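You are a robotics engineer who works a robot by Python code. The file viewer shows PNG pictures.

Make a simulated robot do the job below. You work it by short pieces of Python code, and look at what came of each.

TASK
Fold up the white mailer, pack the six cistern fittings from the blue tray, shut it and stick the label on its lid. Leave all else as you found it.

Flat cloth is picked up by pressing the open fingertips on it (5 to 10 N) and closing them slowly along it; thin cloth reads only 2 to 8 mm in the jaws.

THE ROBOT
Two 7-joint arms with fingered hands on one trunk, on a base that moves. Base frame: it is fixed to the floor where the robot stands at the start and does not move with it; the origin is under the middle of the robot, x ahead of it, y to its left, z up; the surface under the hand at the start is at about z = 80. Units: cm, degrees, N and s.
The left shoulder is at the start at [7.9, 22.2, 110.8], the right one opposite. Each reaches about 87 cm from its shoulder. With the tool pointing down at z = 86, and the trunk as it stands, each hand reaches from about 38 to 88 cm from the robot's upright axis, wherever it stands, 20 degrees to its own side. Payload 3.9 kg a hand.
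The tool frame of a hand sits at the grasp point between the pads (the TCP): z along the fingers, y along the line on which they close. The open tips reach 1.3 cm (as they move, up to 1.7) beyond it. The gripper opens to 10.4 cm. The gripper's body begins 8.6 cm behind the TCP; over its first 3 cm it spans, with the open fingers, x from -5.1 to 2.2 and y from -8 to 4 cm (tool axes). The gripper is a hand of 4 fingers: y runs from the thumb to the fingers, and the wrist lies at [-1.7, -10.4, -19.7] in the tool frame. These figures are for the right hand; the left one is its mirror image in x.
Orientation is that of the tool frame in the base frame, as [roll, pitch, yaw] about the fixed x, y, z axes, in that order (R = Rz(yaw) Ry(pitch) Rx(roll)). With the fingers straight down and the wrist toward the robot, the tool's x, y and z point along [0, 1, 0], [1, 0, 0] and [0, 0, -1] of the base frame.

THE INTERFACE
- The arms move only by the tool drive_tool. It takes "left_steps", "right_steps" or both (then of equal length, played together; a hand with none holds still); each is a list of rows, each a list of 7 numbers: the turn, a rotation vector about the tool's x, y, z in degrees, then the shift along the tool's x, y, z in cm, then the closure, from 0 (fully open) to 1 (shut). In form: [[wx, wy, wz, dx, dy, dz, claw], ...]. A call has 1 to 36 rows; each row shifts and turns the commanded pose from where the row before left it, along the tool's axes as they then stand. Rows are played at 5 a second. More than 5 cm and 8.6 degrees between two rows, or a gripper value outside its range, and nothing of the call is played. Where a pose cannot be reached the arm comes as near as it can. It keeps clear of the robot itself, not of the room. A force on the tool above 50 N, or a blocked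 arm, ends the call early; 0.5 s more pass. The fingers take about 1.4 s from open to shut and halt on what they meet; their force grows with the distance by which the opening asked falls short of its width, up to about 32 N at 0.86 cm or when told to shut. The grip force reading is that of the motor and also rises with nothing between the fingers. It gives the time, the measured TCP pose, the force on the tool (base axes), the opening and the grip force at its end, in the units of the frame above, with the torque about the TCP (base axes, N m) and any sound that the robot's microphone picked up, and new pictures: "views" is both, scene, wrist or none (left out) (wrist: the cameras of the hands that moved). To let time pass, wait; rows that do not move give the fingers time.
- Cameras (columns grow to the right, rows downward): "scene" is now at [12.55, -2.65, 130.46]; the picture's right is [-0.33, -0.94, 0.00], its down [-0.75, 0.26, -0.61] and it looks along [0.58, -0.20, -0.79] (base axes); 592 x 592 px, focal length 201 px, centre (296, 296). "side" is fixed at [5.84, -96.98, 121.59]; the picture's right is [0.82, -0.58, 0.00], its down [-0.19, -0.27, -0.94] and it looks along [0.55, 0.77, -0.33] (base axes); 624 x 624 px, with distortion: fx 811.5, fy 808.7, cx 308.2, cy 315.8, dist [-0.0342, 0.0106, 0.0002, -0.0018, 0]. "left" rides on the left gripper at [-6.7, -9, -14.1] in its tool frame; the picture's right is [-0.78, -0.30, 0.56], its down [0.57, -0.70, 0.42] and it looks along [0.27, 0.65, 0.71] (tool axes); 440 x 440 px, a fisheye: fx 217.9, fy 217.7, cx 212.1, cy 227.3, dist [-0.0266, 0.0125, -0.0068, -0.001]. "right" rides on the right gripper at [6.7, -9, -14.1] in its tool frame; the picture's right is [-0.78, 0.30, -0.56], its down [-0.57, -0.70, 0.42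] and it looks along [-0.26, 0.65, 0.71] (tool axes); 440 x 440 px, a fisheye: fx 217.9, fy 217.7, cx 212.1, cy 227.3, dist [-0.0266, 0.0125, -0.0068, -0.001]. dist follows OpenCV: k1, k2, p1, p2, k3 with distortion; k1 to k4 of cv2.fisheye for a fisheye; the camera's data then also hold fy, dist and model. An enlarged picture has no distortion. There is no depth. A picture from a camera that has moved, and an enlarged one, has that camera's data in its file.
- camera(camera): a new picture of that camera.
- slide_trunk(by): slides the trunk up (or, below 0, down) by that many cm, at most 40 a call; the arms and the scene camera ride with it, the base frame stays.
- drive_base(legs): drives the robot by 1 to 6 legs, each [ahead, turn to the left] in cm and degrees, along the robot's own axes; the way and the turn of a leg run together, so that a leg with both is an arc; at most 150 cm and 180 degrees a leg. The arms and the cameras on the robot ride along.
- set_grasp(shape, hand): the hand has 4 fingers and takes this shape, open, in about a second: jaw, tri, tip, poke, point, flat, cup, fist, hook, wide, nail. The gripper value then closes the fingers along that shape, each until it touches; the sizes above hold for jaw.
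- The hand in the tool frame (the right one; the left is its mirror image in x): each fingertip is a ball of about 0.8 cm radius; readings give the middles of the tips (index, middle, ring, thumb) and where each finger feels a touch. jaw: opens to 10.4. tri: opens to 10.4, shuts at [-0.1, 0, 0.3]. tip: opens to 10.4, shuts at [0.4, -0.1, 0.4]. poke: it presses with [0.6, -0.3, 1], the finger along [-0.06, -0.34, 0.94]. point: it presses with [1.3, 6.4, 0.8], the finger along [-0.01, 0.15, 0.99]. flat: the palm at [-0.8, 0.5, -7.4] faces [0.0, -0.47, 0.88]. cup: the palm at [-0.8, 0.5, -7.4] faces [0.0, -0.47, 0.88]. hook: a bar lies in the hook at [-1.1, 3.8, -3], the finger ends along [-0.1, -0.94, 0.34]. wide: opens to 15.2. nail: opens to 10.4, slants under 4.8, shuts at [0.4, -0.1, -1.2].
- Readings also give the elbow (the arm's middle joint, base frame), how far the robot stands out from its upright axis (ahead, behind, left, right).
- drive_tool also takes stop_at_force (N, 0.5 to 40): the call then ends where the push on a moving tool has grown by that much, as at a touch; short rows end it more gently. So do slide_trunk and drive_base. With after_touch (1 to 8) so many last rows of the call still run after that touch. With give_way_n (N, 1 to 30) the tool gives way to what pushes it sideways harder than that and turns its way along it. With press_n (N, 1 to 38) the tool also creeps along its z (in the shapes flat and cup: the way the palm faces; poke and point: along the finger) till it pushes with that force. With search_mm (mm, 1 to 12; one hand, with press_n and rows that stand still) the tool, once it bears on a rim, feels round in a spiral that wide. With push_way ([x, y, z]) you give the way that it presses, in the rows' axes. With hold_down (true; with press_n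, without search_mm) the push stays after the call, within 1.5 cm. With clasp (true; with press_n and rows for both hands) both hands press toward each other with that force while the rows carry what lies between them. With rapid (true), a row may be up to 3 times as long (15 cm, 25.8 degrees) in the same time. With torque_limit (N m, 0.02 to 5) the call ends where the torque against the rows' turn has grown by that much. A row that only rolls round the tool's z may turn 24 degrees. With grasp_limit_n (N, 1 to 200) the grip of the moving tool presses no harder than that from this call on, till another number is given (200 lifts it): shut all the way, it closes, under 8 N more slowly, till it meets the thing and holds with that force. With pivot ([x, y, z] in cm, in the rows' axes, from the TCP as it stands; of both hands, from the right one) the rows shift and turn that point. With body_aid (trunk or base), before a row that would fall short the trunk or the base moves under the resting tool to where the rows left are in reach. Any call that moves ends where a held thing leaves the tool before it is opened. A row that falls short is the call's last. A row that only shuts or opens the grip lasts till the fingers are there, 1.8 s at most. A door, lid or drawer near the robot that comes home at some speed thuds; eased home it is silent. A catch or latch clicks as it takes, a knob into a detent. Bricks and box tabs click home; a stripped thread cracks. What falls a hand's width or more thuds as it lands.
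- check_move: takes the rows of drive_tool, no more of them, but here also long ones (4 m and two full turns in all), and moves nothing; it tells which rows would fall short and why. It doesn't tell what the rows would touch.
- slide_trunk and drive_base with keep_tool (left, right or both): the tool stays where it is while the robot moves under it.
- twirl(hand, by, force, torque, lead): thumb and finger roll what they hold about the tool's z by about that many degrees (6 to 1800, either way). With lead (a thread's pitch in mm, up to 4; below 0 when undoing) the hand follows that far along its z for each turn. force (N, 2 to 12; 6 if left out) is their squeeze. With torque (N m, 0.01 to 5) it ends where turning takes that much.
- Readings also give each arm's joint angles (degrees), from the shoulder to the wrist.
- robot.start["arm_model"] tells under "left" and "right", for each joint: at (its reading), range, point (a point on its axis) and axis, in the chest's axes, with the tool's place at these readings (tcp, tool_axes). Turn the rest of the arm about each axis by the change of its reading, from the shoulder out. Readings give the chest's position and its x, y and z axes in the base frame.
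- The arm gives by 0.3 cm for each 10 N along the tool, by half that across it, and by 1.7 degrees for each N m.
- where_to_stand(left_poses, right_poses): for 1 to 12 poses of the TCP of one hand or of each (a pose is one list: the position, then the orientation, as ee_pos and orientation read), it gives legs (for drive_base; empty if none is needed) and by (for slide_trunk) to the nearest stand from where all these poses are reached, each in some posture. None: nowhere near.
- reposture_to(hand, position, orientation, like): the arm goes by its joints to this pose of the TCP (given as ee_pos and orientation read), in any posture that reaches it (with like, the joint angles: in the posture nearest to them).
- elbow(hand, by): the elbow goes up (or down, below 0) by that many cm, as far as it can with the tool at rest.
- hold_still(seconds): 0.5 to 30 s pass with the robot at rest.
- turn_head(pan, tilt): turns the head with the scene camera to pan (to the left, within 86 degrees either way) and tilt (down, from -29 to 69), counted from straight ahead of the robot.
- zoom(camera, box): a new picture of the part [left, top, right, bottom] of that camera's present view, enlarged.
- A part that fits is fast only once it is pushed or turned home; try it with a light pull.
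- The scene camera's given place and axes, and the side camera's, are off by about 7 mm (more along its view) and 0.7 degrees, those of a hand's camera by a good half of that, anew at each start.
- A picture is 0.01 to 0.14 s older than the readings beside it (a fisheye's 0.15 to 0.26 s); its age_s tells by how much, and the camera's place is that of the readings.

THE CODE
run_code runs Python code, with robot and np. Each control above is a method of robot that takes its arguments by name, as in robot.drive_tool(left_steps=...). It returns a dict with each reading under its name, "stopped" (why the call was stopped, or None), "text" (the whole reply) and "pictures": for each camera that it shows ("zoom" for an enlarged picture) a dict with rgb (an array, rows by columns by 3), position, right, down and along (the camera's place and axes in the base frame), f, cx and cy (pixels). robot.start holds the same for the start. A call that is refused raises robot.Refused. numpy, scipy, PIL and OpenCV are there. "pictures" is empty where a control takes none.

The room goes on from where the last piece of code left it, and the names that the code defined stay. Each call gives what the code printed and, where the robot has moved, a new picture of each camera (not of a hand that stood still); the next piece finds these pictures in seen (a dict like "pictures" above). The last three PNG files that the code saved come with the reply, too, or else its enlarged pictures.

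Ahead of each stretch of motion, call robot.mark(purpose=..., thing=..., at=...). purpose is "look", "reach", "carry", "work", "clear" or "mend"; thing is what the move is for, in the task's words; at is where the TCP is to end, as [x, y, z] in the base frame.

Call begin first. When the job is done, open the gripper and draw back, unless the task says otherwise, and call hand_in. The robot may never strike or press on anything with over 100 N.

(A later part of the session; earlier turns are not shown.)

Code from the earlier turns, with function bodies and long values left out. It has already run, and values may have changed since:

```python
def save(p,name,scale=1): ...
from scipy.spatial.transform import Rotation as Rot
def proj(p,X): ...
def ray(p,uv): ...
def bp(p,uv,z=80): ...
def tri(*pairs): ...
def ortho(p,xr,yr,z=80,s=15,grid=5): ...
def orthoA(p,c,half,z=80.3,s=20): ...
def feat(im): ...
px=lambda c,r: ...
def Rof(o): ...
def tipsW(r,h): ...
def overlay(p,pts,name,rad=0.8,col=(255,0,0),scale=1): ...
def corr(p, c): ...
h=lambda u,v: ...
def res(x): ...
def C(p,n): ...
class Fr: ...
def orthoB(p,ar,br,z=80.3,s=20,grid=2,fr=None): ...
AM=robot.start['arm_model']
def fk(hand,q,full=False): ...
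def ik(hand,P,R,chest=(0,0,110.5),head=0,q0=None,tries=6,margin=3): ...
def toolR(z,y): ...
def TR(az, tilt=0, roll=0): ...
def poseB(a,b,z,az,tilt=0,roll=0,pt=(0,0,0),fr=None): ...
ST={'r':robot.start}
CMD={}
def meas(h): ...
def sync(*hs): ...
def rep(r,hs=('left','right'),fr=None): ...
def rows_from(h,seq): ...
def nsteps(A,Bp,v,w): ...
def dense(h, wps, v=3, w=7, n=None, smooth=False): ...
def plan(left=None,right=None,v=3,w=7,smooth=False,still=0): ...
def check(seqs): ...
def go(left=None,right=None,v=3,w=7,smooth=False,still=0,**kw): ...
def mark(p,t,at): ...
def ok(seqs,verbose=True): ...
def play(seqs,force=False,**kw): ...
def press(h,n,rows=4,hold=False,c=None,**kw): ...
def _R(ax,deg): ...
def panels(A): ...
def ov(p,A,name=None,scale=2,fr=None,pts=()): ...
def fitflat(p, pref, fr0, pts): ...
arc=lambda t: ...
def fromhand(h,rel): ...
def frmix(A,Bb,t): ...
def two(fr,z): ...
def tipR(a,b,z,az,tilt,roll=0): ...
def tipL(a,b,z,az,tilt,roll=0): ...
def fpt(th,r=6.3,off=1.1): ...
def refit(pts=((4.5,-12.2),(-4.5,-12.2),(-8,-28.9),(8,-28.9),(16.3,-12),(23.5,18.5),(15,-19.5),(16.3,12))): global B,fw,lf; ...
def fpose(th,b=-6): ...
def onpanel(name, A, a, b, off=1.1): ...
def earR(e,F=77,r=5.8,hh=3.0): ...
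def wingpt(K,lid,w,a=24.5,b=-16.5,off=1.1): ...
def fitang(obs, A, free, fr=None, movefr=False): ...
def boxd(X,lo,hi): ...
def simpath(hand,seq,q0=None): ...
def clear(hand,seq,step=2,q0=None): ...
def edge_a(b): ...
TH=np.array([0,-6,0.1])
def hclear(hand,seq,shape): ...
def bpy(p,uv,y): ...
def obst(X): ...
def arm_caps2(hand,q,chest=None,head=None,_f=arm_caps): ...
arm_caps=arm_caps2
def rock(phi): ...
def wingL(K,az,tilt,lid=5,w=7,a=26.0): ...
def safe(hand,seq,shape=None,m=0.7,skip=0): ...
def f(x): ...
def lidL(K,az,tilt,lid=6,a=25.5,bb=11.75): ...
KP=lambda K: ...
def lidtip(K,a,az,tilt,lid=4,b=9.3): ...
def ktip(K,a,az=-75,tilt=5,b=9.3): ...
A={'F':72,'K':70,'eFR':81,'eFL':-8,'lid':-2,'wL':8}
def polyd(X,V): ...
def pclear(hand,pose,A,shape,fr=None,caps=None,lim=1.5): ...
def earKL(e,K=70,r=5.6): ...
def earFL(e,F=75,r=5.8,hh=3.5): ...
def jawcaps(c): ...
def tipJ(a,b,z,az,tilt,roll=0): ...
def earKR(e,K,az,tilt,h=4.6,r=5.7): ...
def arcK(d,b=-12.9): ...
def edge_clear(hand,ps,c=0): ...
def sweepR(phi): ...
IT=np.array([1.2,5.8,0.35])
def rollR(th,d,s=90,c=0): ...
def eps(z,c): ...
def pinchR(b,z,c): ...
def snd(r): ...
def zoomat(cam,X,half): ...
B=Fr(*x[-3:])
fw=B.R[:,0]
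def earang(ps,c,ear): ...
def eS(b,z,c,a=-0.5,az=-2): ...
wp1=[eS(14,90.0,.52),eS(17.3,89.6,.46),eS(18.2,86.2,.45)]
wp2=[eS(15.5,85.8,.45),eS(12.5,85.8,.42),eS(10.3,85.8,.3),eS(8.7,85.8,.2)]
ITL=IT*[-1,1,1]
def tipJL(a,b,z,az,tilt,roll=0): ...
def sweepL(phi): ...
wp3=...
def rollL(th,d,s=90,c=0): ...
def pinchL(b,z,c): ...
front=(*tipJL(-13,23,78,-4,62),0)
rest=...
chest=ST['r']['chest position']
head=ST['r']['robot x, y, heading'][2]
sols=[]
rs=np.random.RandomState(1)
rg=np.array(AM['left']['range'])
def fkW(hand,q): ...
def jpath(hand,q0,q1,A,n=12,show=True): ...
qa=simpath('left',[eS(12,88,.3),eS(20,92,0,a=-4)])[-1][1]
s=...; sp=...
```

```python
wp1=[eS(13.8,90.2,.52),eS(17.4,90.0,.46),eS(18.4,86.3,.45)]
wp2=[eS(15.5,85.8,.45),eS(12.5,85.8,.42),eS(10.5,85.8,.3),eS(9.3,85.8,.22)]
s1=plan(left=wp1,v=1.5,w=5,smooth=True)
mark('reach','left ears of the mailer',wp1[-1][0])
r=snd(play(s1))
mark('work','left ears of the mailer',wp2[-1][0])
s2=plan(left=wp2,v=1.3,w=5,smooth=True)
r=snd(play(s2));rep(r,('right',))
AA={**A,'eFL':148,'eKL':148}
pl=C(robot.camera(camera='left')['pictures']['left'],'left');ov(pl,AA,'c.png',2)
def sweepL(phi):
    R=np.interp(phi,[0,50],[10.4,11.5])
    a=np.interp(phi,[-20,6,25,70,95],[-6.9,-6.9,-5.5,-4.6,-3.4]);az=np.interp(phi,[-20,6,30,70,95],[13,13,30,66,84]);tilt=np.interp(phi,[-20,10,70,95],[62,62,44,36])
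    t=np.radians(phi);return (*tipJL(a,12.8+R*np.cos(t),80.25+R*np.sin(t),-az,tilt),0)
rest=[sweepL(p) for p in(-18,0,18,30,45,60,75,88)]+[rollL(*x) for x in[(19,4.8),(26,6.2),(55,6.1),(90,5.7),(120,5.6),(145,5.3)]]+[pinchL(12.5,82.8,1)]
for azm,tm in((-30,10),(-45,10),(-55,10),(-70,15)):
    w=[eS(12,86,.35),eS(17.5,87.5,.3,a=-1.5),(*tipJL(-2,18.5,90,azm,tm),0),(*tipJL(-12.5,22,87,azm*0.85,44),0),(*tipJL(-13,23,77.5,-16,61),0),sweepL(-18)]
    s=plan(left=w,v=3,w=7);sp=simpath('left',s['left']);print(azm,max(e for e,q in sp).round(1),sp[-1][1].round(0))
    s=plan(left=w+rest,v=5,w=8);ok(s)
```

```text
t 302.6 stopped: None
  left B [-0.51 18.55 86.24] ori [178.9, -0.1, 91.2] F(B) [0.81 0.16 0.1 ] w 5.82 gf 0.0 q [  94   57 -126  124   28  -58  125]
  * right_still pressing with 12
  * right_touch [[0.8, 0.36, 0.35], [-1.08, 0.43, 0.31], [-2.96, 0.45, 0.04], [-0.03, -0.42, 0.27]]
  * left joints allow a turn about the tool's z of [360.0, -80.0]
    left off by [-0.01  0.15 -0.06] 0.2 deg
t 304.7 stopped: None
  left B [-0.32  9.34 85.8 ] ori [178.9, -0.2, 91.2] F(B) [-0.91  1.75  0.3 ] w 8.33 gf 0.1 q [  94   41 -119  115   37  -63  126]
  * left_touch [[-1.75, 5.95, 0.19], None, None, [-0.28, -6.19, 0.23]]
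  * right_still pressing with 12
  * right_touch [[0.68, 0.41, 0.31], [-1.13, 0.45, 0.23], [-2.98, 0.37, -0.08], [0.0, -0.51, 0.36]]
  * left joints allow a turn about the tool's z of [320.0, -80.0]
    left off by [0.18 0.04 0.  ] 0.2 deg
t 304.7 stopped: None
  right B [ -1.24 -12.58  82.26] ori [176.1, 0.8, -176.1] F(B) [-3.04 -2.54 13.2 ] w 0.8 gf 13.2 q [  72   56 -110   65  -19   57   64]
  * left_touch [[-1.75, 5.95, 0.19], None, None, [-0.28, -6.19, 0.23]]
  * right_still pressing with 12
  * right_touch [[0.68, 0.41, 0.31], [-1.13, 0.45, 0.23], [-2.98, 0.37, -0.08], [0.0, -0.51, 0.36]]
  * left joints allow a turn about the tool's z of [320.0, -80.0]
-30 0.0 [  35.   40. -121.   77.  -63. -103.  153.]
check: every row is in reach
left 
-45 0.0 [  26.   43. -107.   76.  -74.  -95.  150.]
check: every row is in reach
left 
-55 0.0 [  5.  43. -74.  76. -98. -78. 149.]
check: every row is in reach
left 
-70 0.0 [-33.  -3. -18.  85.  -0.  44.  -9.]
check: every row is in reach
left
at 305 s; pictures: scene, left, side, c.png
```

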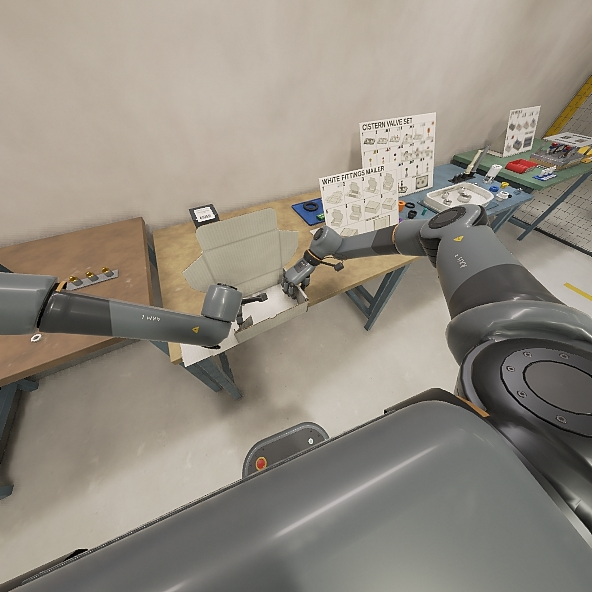

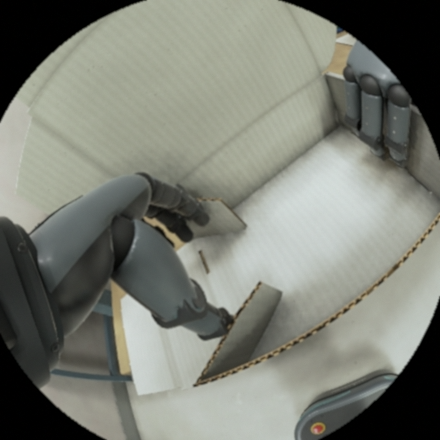

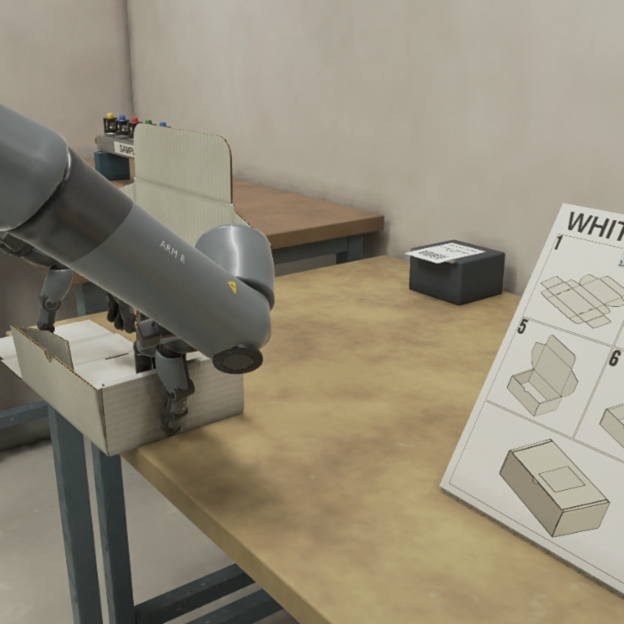

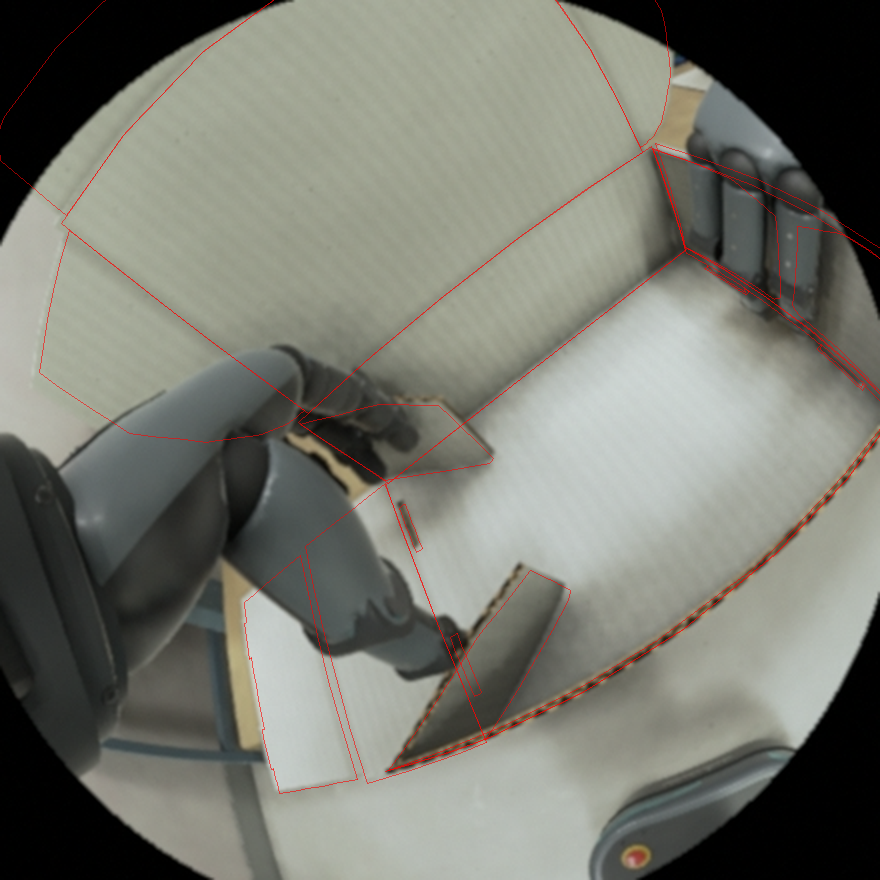

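```python
A.update(eFL=81,eKL=81)
w=[eS(12,85.9,.35),eS(17,86.8,.35,a=-1.0,az=-8),(*tipJL(-1,20,89.5,-42,12),0),(*tipJL(-12.5,22.5,87,-38,44),0),(*tipJL(-13.2,23,77.3,-16,61),0)]
s1=plan(left=w,v=2.5,w=6,smooth=True)
print([(i,c) for i,ps in enumerate(s1['left']) for c in [pclear('left',ps,A,'jaw',caps=jawcaps(ps[2]),lim=2)] if c])
if safe('left',s1['left'],'jaw') and ok(s1):
    mark('reach','left side wall of the mailer',sweepL(-18)[0])
    r=snd(play(s1))
    print(B.l(tipsW(r,'left')))
    s=plan(left=rest,v=3,w=8);ok(s);safe('left',s['left'],'jaw')
zs=zoomat('scene',B.w([0,10,84]),90);ov(zs,A,'a.png',1.5)
print([edge_clear('left',sweepL(p)) for p in(-18,0,8,18,30,45,60)])
```

```text
[(0, {'eKL': (-0.5, 10, 8), 'eFL': (0.0, 7, 0), 'F': (2.0, 7, 0)}), (1, {'eKL': (-0.4, 0, 7), 'eFL': (0.2, 6, 0)}), (2, {'eKL': (0.3, 0, 0)}), (3, {'eKL': (1.6, 0, 2)})]
left clearance {} max ik err 0.0 end q [  24.   45. -112.   81.  -78. -100.  148.]
left hand clearance {'table': (4.7, 10, 0)}
check: every row is in reach
left 
t 309.2 stopped: None
  left B [-15.76  25.2   72.48] ori [118.9, 0.2, 77.1] F(B) [ 0.44 -1.03  1.  ] w 9.56 gf 0.1 q [  17   47 -103   81  -84  -95  147]
  * right_still pressing with 12
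  * right_touch [[0.9, 0.4, 0.22], [-1.1, 0.36, 0.27], [-2.98, 0.39, 0.02], [0.0, -0.56, 0.32]]
  * left joints allow a turn about the tool's z of [270.0, -40.0]
    left off by [0.11 0.19 0.08] 0.2 deg
[[-13.08  23.18  77.49]
 [-12.33  25.39  77.6 ]
 [-11.89  27.77  77.64]
 [-18.47  25.89  67.12]]
check: left hand would fall short: row 9, 10, 11, 12, 13, 14, 15 (row 9: joint 7 at its end (1 is at the shoulder); short by 0.4 cm and 2.0 degrees; another posture of the arm reaches the last pose; with body_aid the robot looks for a place from which the rows are in reach)
left 
left clearance {'brown': (7.1, 'wrist', 24)} max ik err 10.8 end q [ 68.  56. -96.  86. -49.  31. 111.]
left hand clearance {'table': (1.3, 3, 2)}
[1.1, 1.2, 1.8, 2.9, 5.0, 4.7, 3.5]
at 311 s; pictures: scene, left, side, a.png
```

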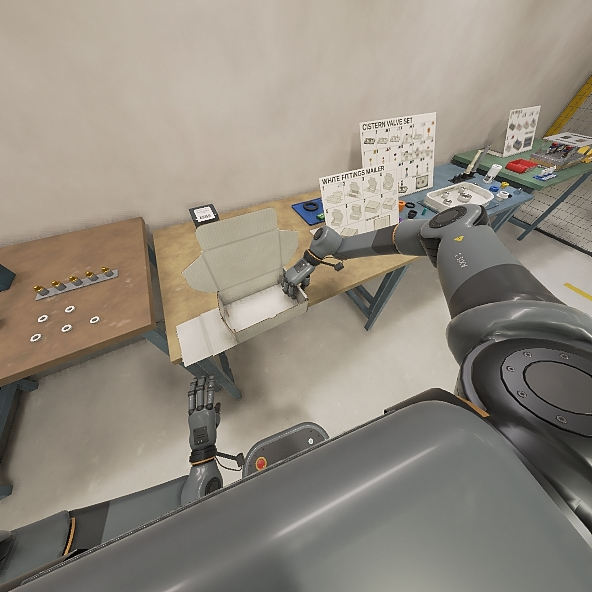

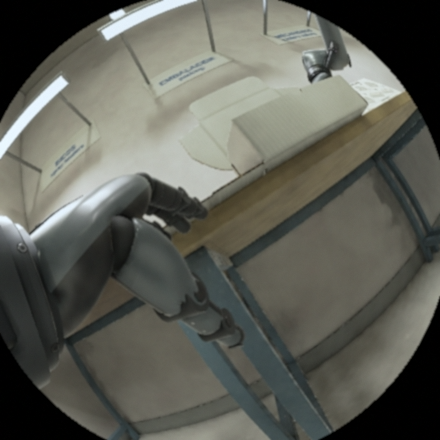

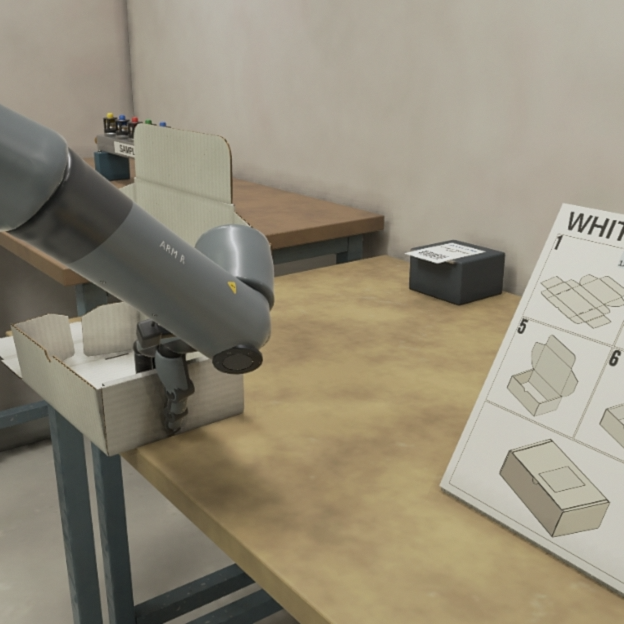

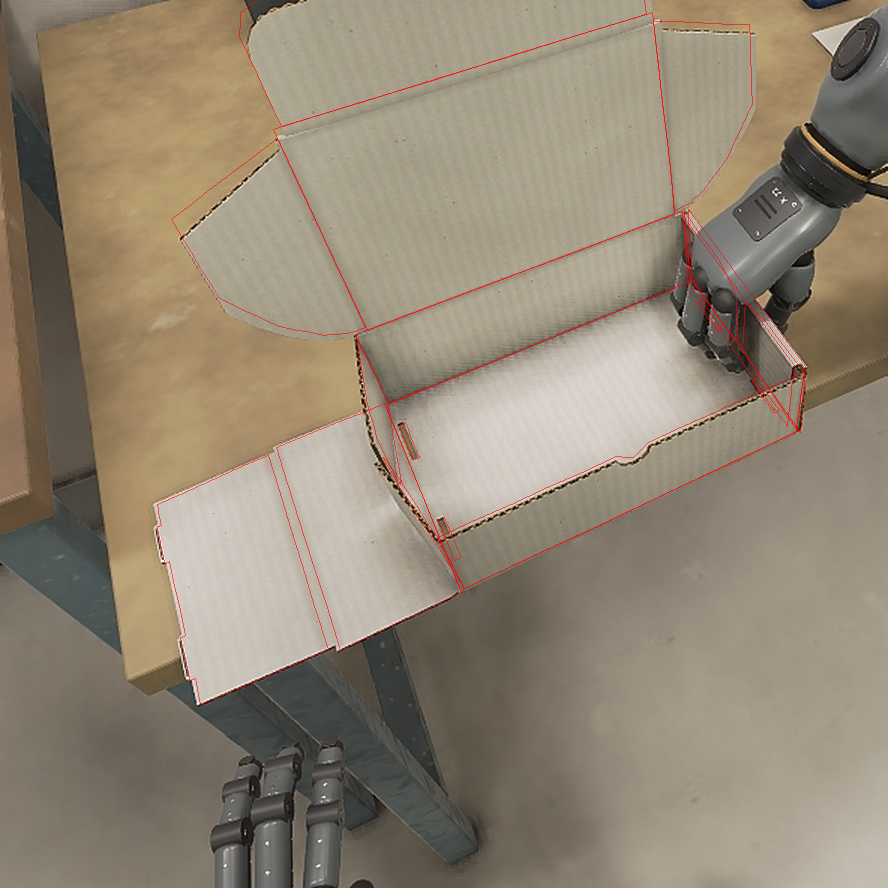

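```python
def mkL(azs,tis,ros):
    # key points: phi -18,6,30,60,88 ; roll th 26,55,90,120,145
    ks=[-18,6,30,60,88]
    def sw(phi):
        R=np.interp(phi,[0,50],[10.4,11.5]);a=np.interp(phi,[-20,6,25,70,95],[-6.7,-6.7,-5.5,-4.6,-3.4]);t=np.radians(phi)
        return (*tipJL(a,12.8+R*np.cos(t),80.25+R*np.sin(t),-np.interp(phi,ks,azs[:5]),np.interp(phi,ks,tis[:5]),np.interp(phi,ks,ros[:5])),0)
    kt=[15,26,55,90,120,145]
    def ro(th,d):
        p=onpanel('inL',{'sL':90,'r1L':th/2,'r2L':th/2},-2.4,21.35+d,1.0)
        return (*tipJL(*p,-np.interp(th,kt,azs[4:]),np.interp(th,kt,tis[4:]),np.interp(th,kt,ros[4:])),0)
    return sw,ro
PH=(-18,-6,6,18,30,45,60,75,88);THS=[(19,4.8),(26,6.2),(40,6.3),(55,6.1),(70,5.9),(90,5.7),(105,5.7),(120,5.6),(135,5.4),(145,5.3)]
opts={'low tilt early':([13,13,18,30,45,52,66,82,90,90],[61,61,50,36,24,22,17,10,5,3],[0]*10),
      'lower':([13,13,20,38,58,66,80,90,90,90],[61,61,48,30,20,18,14,10,5,3],[0]*10),
      'small az':([13,10,10,16,26,32,48,70,86,90],[61,61,54,42,32,28,18,10,5,3],[0]*10)}
for k,v in opts.items():
    sw,ro=mkL(*v);w=[sw(p) for p in PH]+[ro(*x) for x in THS]+[pinchL(12.5,82.8,1)]
    s=plan(left=w,v=3,w=8);print(k,len(s['left']));ok(s);sp=simpath('left',w);Q=np.array([q for e,q in sp]);print('  my ik err',max(e for e,q in sp).round(1),'j7',Q[:,6].round(0),'j6',Q[:,5].round(0),'j3',Q[:,2].min().round(0))
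```

```text
low tilt early 24
check: every row is in reach
left 
  my ik err 0.0 j7 [148. 146. 144. 141. 138. 135. 130. 124. 116. 113. 110. 108. 106. 104. 101. 100.  98.  97.  97.  98.] j6 [-90. -90. -90. -83. -77. -65. -53. -39. -29. -24. -19. -11.  -2.   7.  17.  21.  26.  26.  26.  24.] j3 -112.0
lower 24
check: every row is in reach
left 
  my ik err 0.0 j7 [148. 146. 144. 141. 138. 137. 133. 133. 132. 132. 128. 122. 116. 113. 108. 111. 113. 112. 112. 114.] j6 [-90. -90. -90. -82. -73. -56. -37. -19.  -5.   1.   9.  17.  25.  29.  35.  34.  34.  34.  35.  33.] j3 -100.0
small az 25
check: every row is in reach
left 
  my ik err 0.0 j7 [148. 145. 142. 138. 133. 128. 121. 116. 111. 108. 104.  98.  90.  83.  79.  77.  76.  75.  74.  74.] j6 [-90. -91. -91. -88. -86. -80. -74. -67. -61. -58. -53. -42. -32. -20.  -4.   6.  15.  18.  19.  18.] j3 -129.0
at 316 s; pictures: scene, side
```

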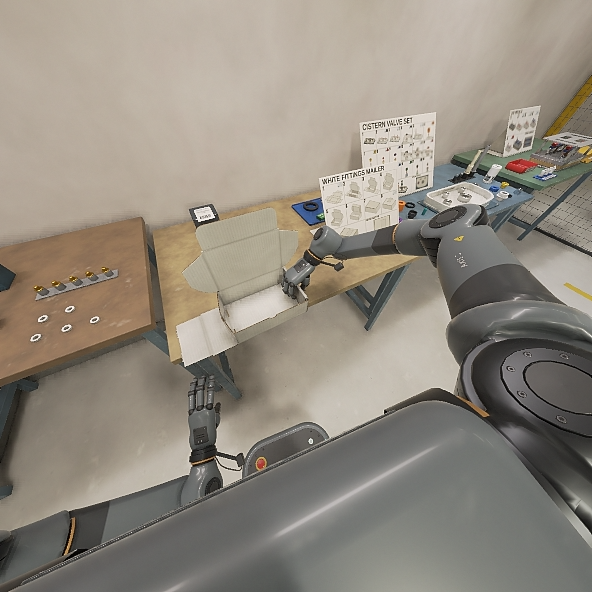

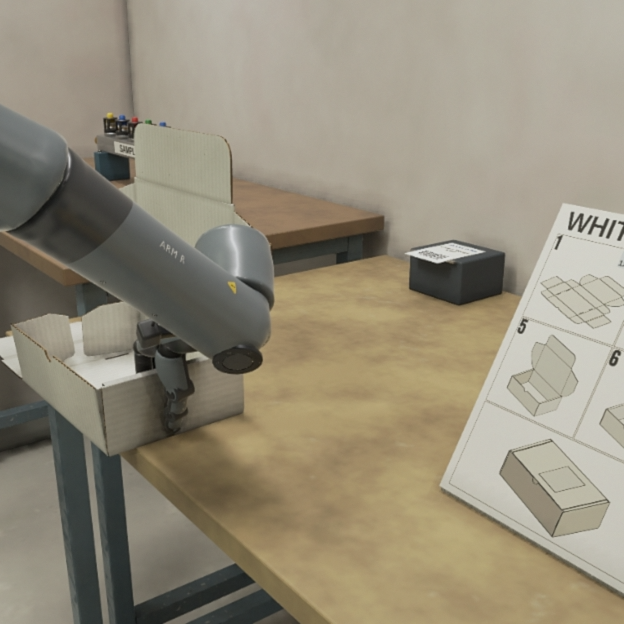

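```python
sw,ro=mkL([13,13,18,32,48,55,70,85,90,90],[61,61,52,38,26,24,18,11,5,3],[0]*10)
w=[sw(p) for p in PH]+[ro(*x) for x in THS]+[pinchL(12.5,82.8,1)]
print(ok(plan(left=w,v=3,w=8)))
for ph in PH:
    ps=sw(ph);last=None
    for s in np.arange(max(ph-8,0),120,1.0):
        c=pclear('left',ps,{**A,'sL':s,'r1L':6,'r2L':6},'jaw',lim=0.0)
        if not any(k in c for k in('sL','inL')) and s>ph-3: break
        last=c
    print(ph,s,last,edge_clear('left',ps),B.l(ps[0]+ps[1]@TH).round(1))
s1=plan(left=[sw(-18)],v=1.5,w=5)
r=snd(play(s1));print(B.l(tipsW(r,'left')))
if np.linalg.norm(r['left_force'])<2.5:
    s2=plan(left=[sw(p) for p in(-6,6,18,30,45)],v=1.2,w=5,smooth=True)
    if safe('left',s2['left']):
        mark('work','left side wall of the mailer',s2['left'][-1][0])
        r=snd(play(s2,stop_at_force=6))
AA={**A,'sL':50,'r1L':6,'r2L':6}
zs=zoomat('scene',B.w([0,14,84]),70);ov(zs,AA,'a.png',1.5)
```

```text
check: every row is in reach
left 
True
-18 0.0 None 0.9 [-12.2  25.2  66.8]
-6 7.0 {'inL': (-0.1, 1, 0)} 0.9 [-12.2  25.6  69. ]
6 17.0 {'inL': (-0.1, 1, 0)} 1.5 [-12.2  25.8  71.2]
18 29.0 {'inL': (-0.2, 1, 0)} 3.0 [-12.1  26.   73.9]
30 39.0 {'inL': (-0.2, 1, 0)} 5.0 [-12.1  25.8  76.6]
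45 51.0 {'inL': (-0.2, 1, 0)} 7.2 [-12.3  25.5  80.1]
60 64.0 {'inL': (-0.0, 1, 0)} 7.6 [-12.2  24.6  83.1]
75 78.0 {'inL': (-0.0, 0, 0)} 7.9 [-11.3  23.3  85.4]
88 91.0 {'inL': (-0.0, 0, 0)} 7.9 [-10.   22.   86.8]
t 321.7 stopped: None
  left B [-9.31 24.64 72.09] ori [119.1, 0.1, 80.2] F(B) [ 0.24  0.79 -0.2 ] w 9.56 gf 0.0 q [ 20  45 -98  77 -80 -89 148]
  * right_still pressing with 12
  * right_touch [[0.84, 0.4, 0.28], [-1.22, 0.48, 0.33], [-3.01, 0.35, -0.02], [0.0, -0.52, 0.27]]
  * left joints allow a turn about the tool's z of [290.0, -50.0]
    left off by [ 0.16  0.07 -0.04] 0.2 deg
[[ -6.51  22.75  77.09]
 [ -5.88  25.    77.2 ]
 [ -5.57  27.4   77.24]
 [-12.07  25.2   66.74]]
left clearance {} max ik err 0.0 end q [ 33.  75. -99. 118. -72. -65. 137.]
t 327.5 stopped: None
  left B [-8.37 24.02 84.35] ori [135.1, 0.0, 68.3] F(B) [-1.43  1.38 -1.1 ] w 9.53 gf 0.1 q [  34   75 -100  118  -71  -65  137]
  * left_touch [None, [1.11, 7.17, -3.79], None, None]
  * right_still pressing with 12
  * right_touch [[0.83, 0.51, 0.43], [-1.05, 0.26, 0.47], None, [-0.01, -0.57, 0.18]]
  * left joints allow a turn about the tool's z of [130.0, -170.0]
    left off by [ 0.16  0.24 -0.1 ] 0.2 deg
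at 328 s; pictures: scene, left, side, a.png
```

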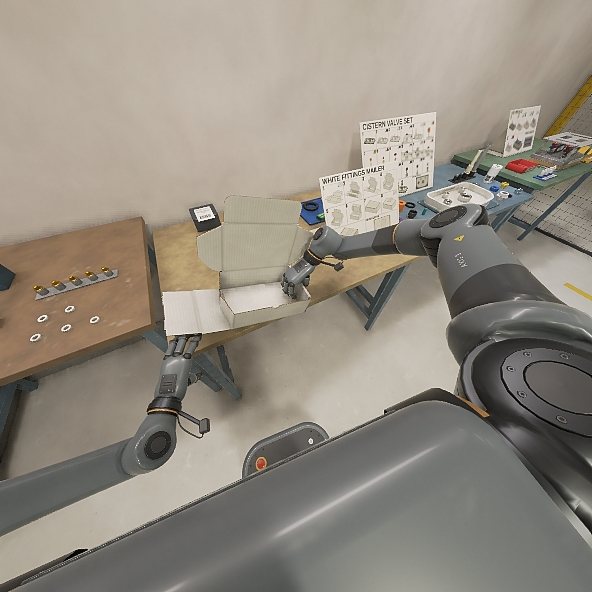

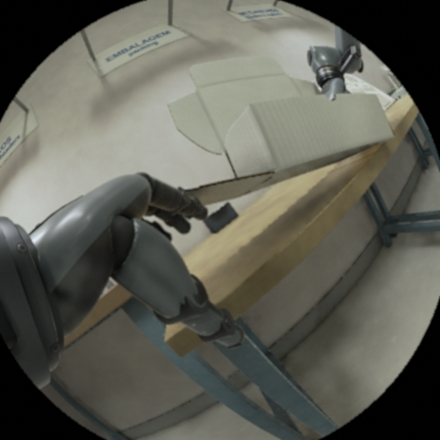

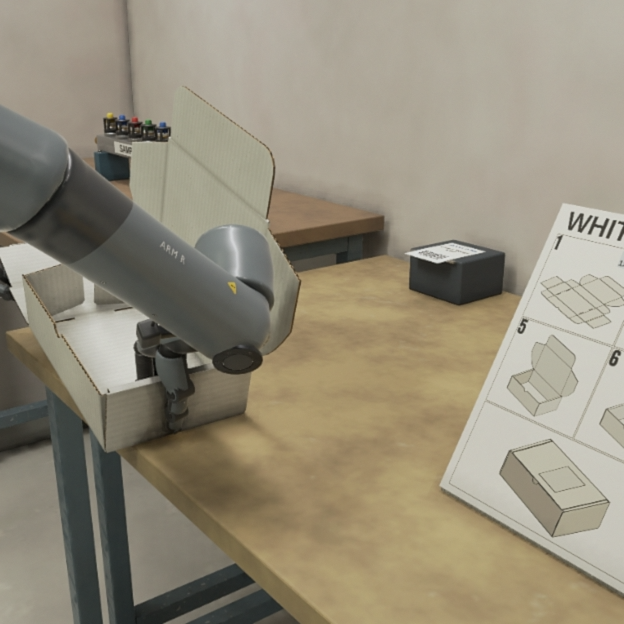

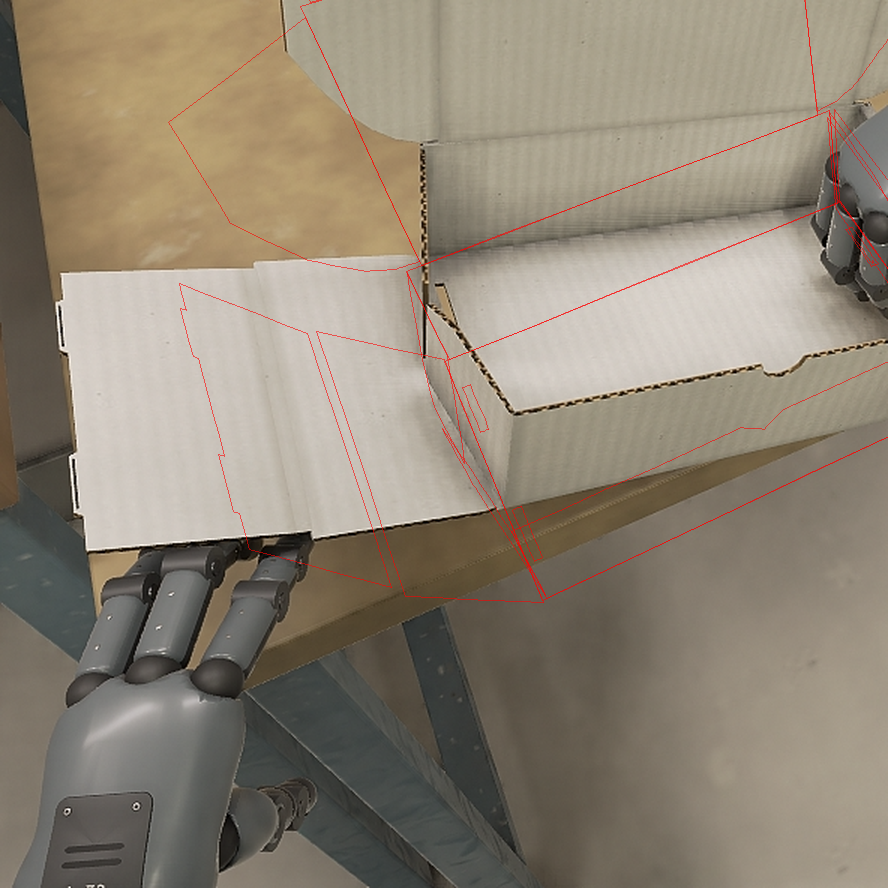

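```python
s2=plan(left=[sw(p) for p in(30,18,6,-3)],v=1.4,w=5,smooth=True)
mark('mend','mailer, back flat on the table',s2['left'][-1][0])
r=snd(play(s2));rep(r,('right',))
zs=zoomat('scene',B.w([0,5,84]),100);ov(zs,A,'a.png',1.5)
zd=zoomat('side',B.w([-3,0,86]),150);ov(zd,A,'b.png',1.5)
```

```text
t 330.6 stopped: None
  left B [-9.37 25.26 74.77] ori [118.9, -0.2, 80.0] F(B) [0.12 0.39 0.2 ] w 9.42 gf 0.1 q [ 22  49 -99  85 -80 -90 146]
  * right_still pressing with 12
  * right_touch [[0.79, 0.71, 0.35], [-1.16, 0.5, 0.42], [-3.07, 0.39, -0.08], [-0.04, -0.27, 0.14]]
  * left joints allow a turn about the tool's z of [280.0, -60.0]
    left off by [ 0.1   0.2  -0.03] 0.3 deg
t 330.6 stopped: None
  right B [ -1.04 -12.21  82.05] ori [176.3, 0.7, -176.2] F(B) [ 1.29  3.53 12.2 ] w 0.7 gf 14.0 q [  72   56 -110   65  -20   56   64]
  * right_still pressing with 12
  * right_touch [[0.79, 0.71, 0.35], [-1.16, 0.5, 0.42], [-3.07, 0.39, -0.08], [-0.04, -0.27, 0.14]]
  * left joints allow a turn about the tool's z of [280.0, -60.0]
at 332 s; pictures: scene, left, side, a.png, b.png
```

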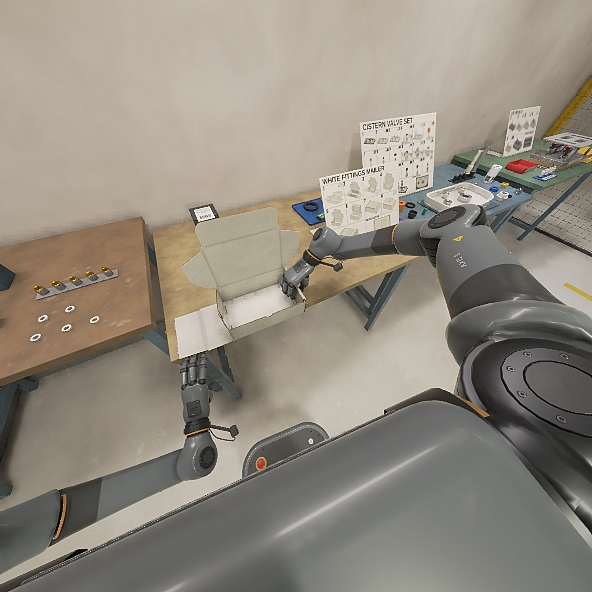

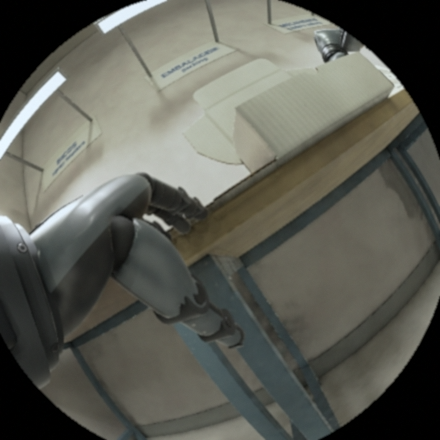

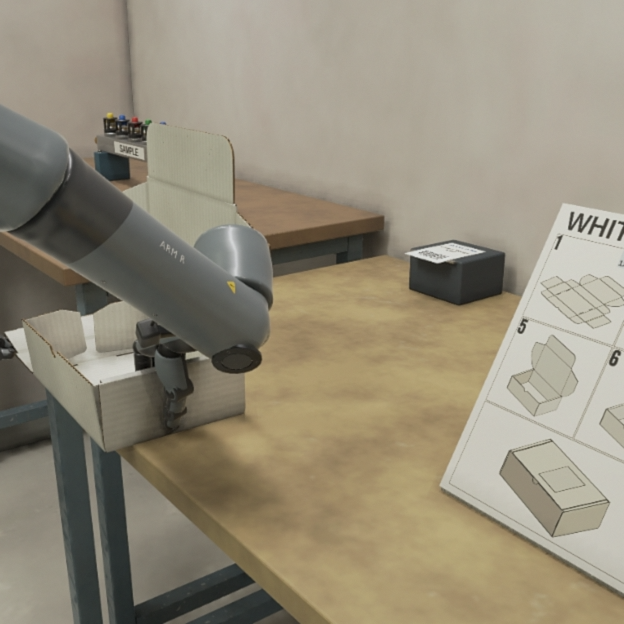

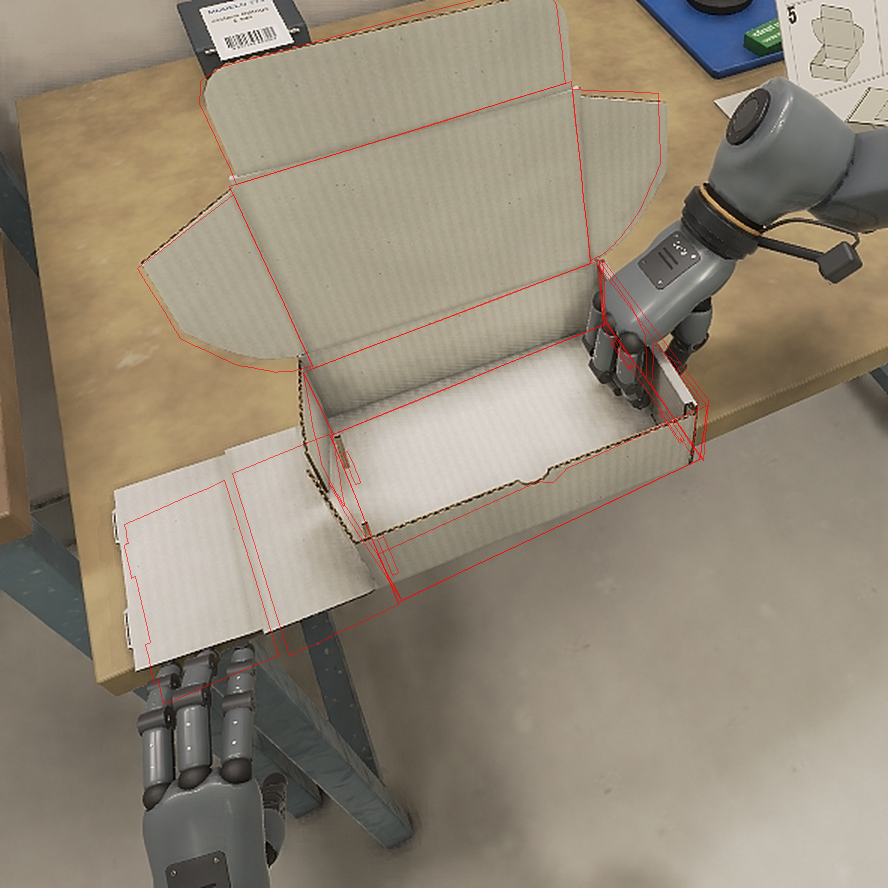

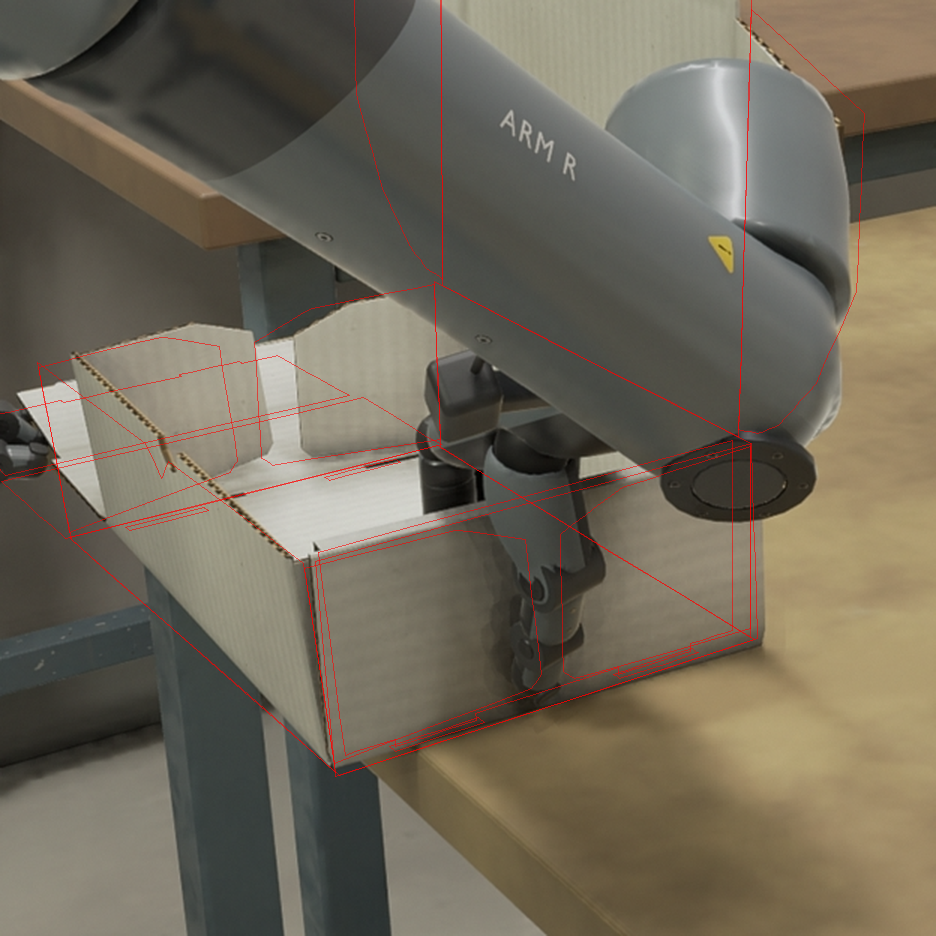

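```python
obs=[(zd,'sR',0,(334,765),1.5),(zd,'sR',3,(760,641),1.5),(zd,'F',5,(75,354),1.5),(zd,'F',1,(294,560),1.5),(zd,'eFL',3,(252,331),1.5),(zd,'eKL',3,(294,333),1.5),
     (zs,'F',5,(358,541),1.5),(zs,'inL',1,(136,669),1.5),(zs,'inL',10,(115,490),1.5),(zs,'sL',2,(225,450),1.5),(zs,'F',1,(696,413),1.5)]
x=fitang(obs,A,['F','eFL','eKL'],movefr=True)
Bp=B;B=Fr(*x[-3:]);print([round(edge_a(b),2) for b in(-13,0,13,23,29)])
B=Bp
mark('mend','mailer, so that its left flap overhangs',meas('right')[0]-2.2*fw)
r=snd(go(left=[sw(-19)],v=1.2))
sync('right');P0,R0=meas('right')
Rz=Rot.from_euler('z',2,degrees=True).as_matrix()
seq={'right':[(P0+[0,0,0.3],R0,1),(P0+[0,0,0.5]-0.3*fw,R0,1)]+[(P0+[0,0,0.5]-d*fw,Rot.from_euler('z',d*1.6,degrees=True).as_matrix()@R0,1) for d in(0.7,1.1,1.4,1.6,1.6)]}
r=snd(play(seq,grasp_limit_n=22))
zs=zoomat('scene',B.w([0,5,84]),100);ov(zs,A,'a.png',1.5)
zd=zoomat('side',B.w([-3,0,86]),150);ov(zd,A,'b.png',1.5)
```

```text
{'F': np.float64(84.3), 'eFL': np.float64(80.6), 'eKL': np.float64(81.6)} [40.7  -9.62 -0.82] res 0.38
[np.float64(-5.5), np.float64(-6.02), np.float64(-6.55), np.float64(-6.95), np.float64(-7.2)]
t 333.7 stopped: None
  left B [-9.16 24.68 71.98] ori [118.9, -0.2, 80.0] F(B) [-0.32 -0.28 -0.6 ] w 9.42 gf 0.0 q [ 21  44 -98  76 -80 -89 149]
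  * right_still pressing with 12
  * right_touch [[0.8, 0.59, 0.42], [-1.09, 0.5, 0.38], [-3.01, 0.39, 0.03], [-0.15, -0.35, 0.17]]
  * left joints allow a turn about the tool's z of [290.0, -40.0]
    left off by [0.31 0.17 0.02] 0.3 deg
t 335.4 stopped: None
  right B [ -2.62 -12.42  82.19] ori [176.0, 0.4, -174.1] F(B) [2.63 0.56 5.2 ] w 0.54 gf 21.8 q [  72   59 -110   68  -21   57   63]
  * right_touch [[0.78, 0.67, 0.27], [-1.13, 0.45, 0.24], [-2.9, 0.15, -0.15], [0.05, -0.46, 0.34]]
  * right joints allow a turn about the tool's z of [240.0, -360.0]
    right off by [ 0.02 -0.21 -0.38] 0.6 deg
at 337 s; pictures: scene, right, left, side, a.png, b.png
```

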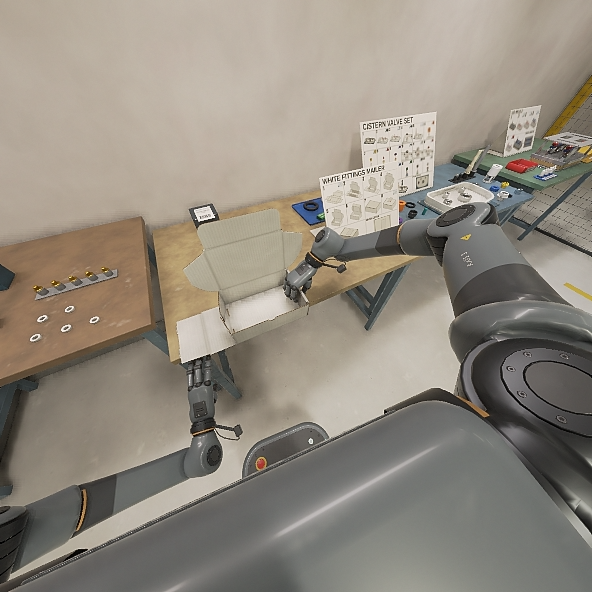

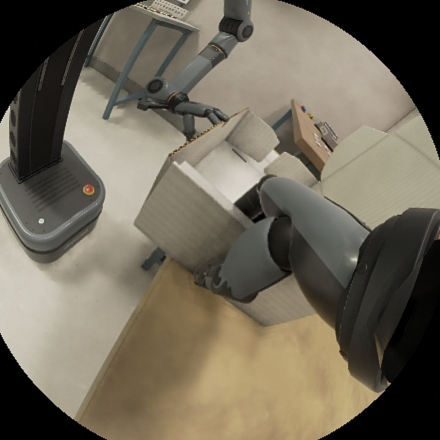

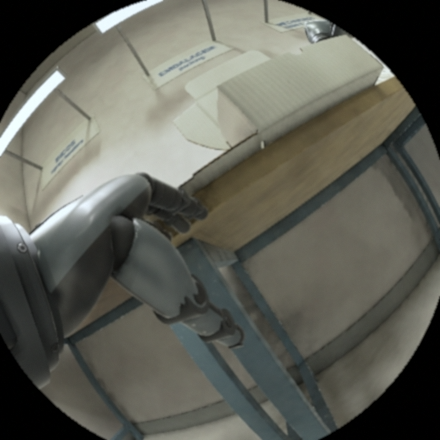

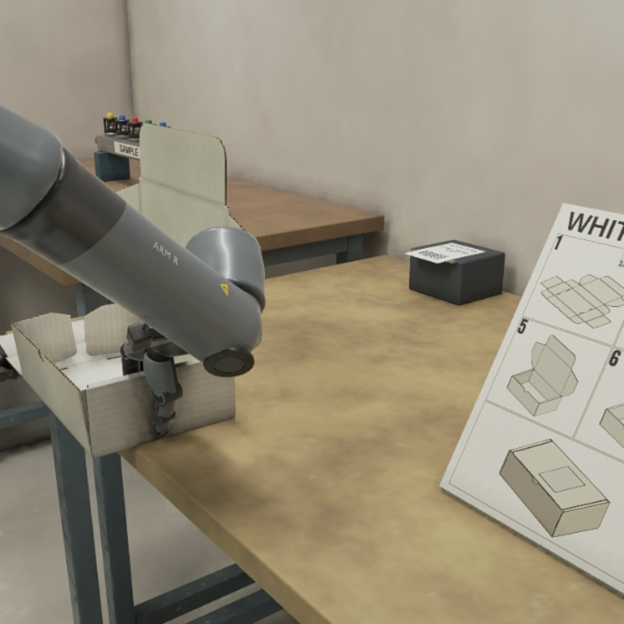

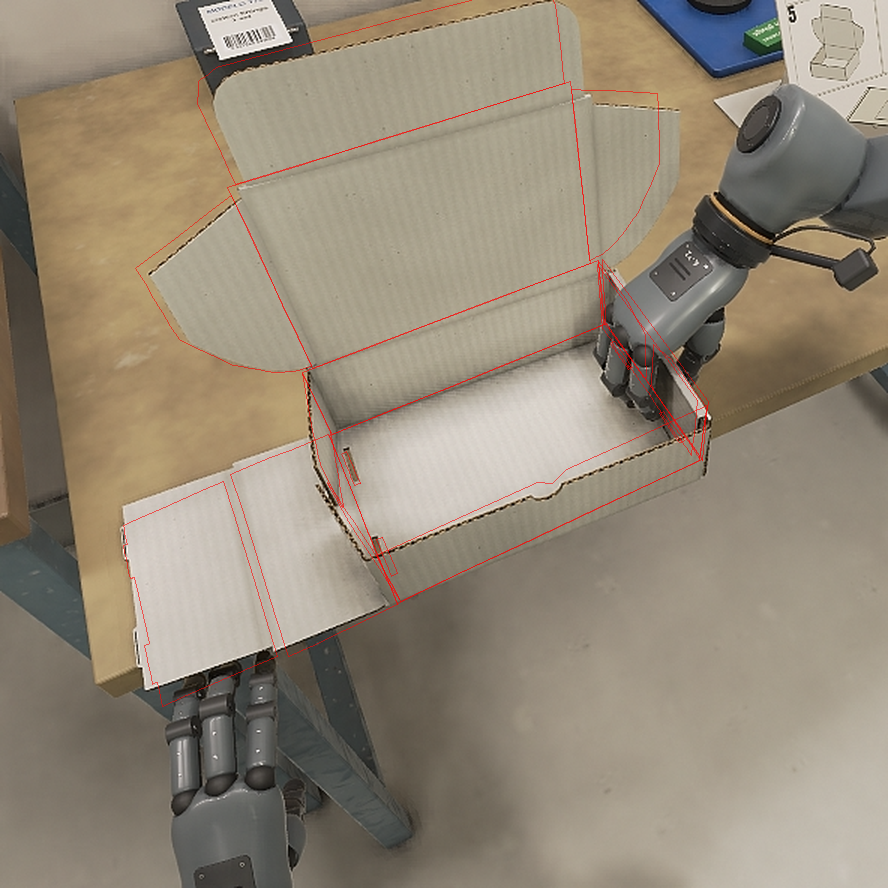

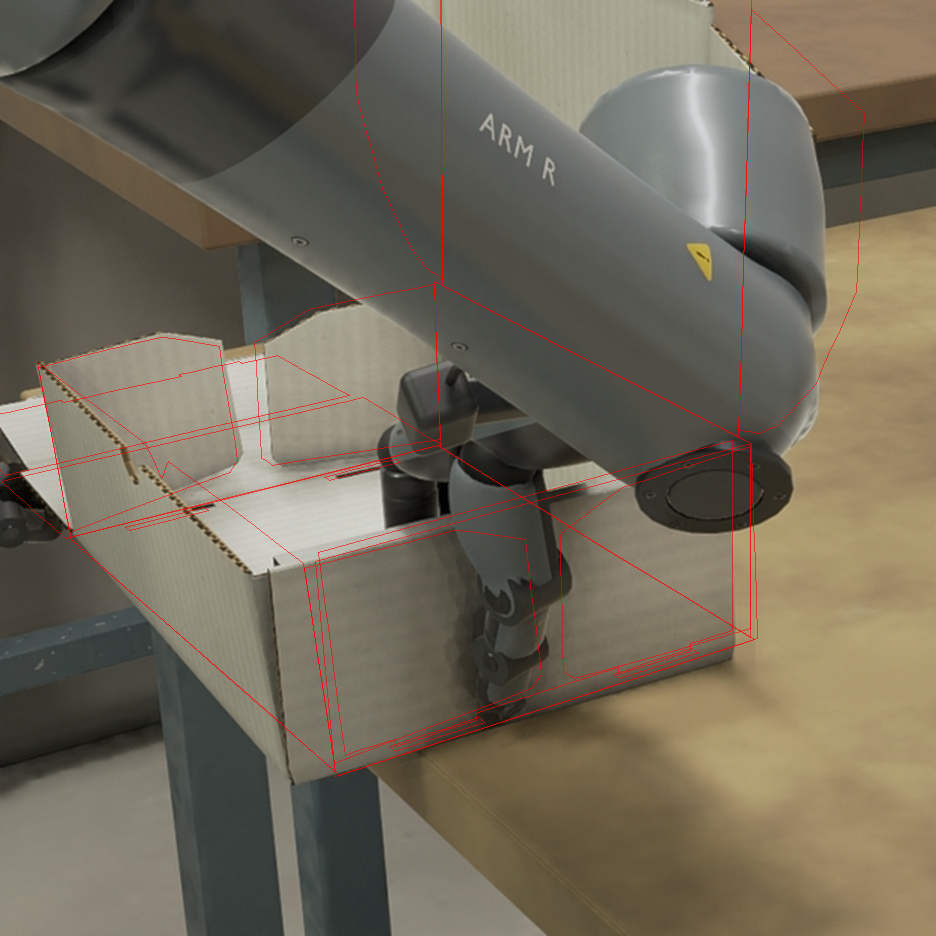

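```python
P0,R0=CMD['right']
seq={'right':[(P0+[0,0,0.3]-d*fw,Rot.from_euler('z',d*5,degrees=True).as_matrix()@R0,1) for d in(0.3,0.6,0.9,0.9)]}
r=snd(play(seq))
P1,R1=CMD['right']
Bt=Fr(38.2,-9.9,0.5)
wp=[(P1+[0,0,0.3],R1,0.68),(P1+[0,0,8.5],R1,0.6),(*poseB(1.2,-6.5,90.6,87,1,fr=Bt),0.5),(*poseB(1.6,-3.5,86,85,1,fr=Bt),0.45)]
s1=plan(right=wp,v=2.5,w=6,smooth=True)
print([(i,c) for i,ps in enumerate(s1['right']) for c in [pclear('right',ps,A,'jaw',fr=Bt,caps=jawcaps(ps[2]),lim=.7)] if c])
mark('reach','floor of the mailer, to hold it down',poseB(1.6,-3.5,81.6,85,1,fr=Bt)[0])
if safe('right',s1['right']) and ok(s1): r=snd(play(s1,grasp_limit_n=200))
zs=zoomat('scene',B.w([0,5,84]),100);ov(zs,A,'a.png',1.5,fr=Bt)
zd=zoomat('side',B.w([-3,0,86]),150);ov(zd,A,'b.png',1.5,fr=Bt)
```

```text
t 340.5 stopped: None
  right B [ -3.65 -12.43  82.06] ori [176.3, 0.4, -169.5] F(B) [ 0.95 -0.85  0.  ] w 0.44 gf 22.0 q [  73   59 -110   69  -23   59   61]
  * left_touch [None, [1.2, 7.34, -4.01], None, None]
  * right_touch [[0.88, 0.72, 0.27], [-1.01, 0.22, 0.26], [-2.91, 0.0, -0.23], [-0.05, -0.39, 0.24]]
  * right joints allow a turn about the tool's z of [210.0, -360.0]
    right off by [-0.12 -0.22 -0.81] 0.5 deg
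[(0, {'eFR': (0.2, 0, 0), 'sR': (0.5, 6, 0), 'inR': (-0.2, 0, 0)}), (1, {'inR': (0.6, 0, 0)})]
right clearance {} max ik err 0.0 end q [  81.   55. -111.   77.  -24.   43.   85.]
check: every row is in reach
right 
t 344.6 stopped: None
  right B [-0.07 -3.39 85.29] ori [179.2, -0.6, 175.3] F(B) [ 0.59 -0.13 -0.7 ] w 5.57 gf 0.1 q [  81   54 -112   77  -24   42   85]
  * right joints allow a turn about the tool's z of [230.0, -360.0]
    right off by [-0.2  -0.18 -0.71] 0.7 deg
at 346 s; pictures: scene, right, side, a.png, b.png
```

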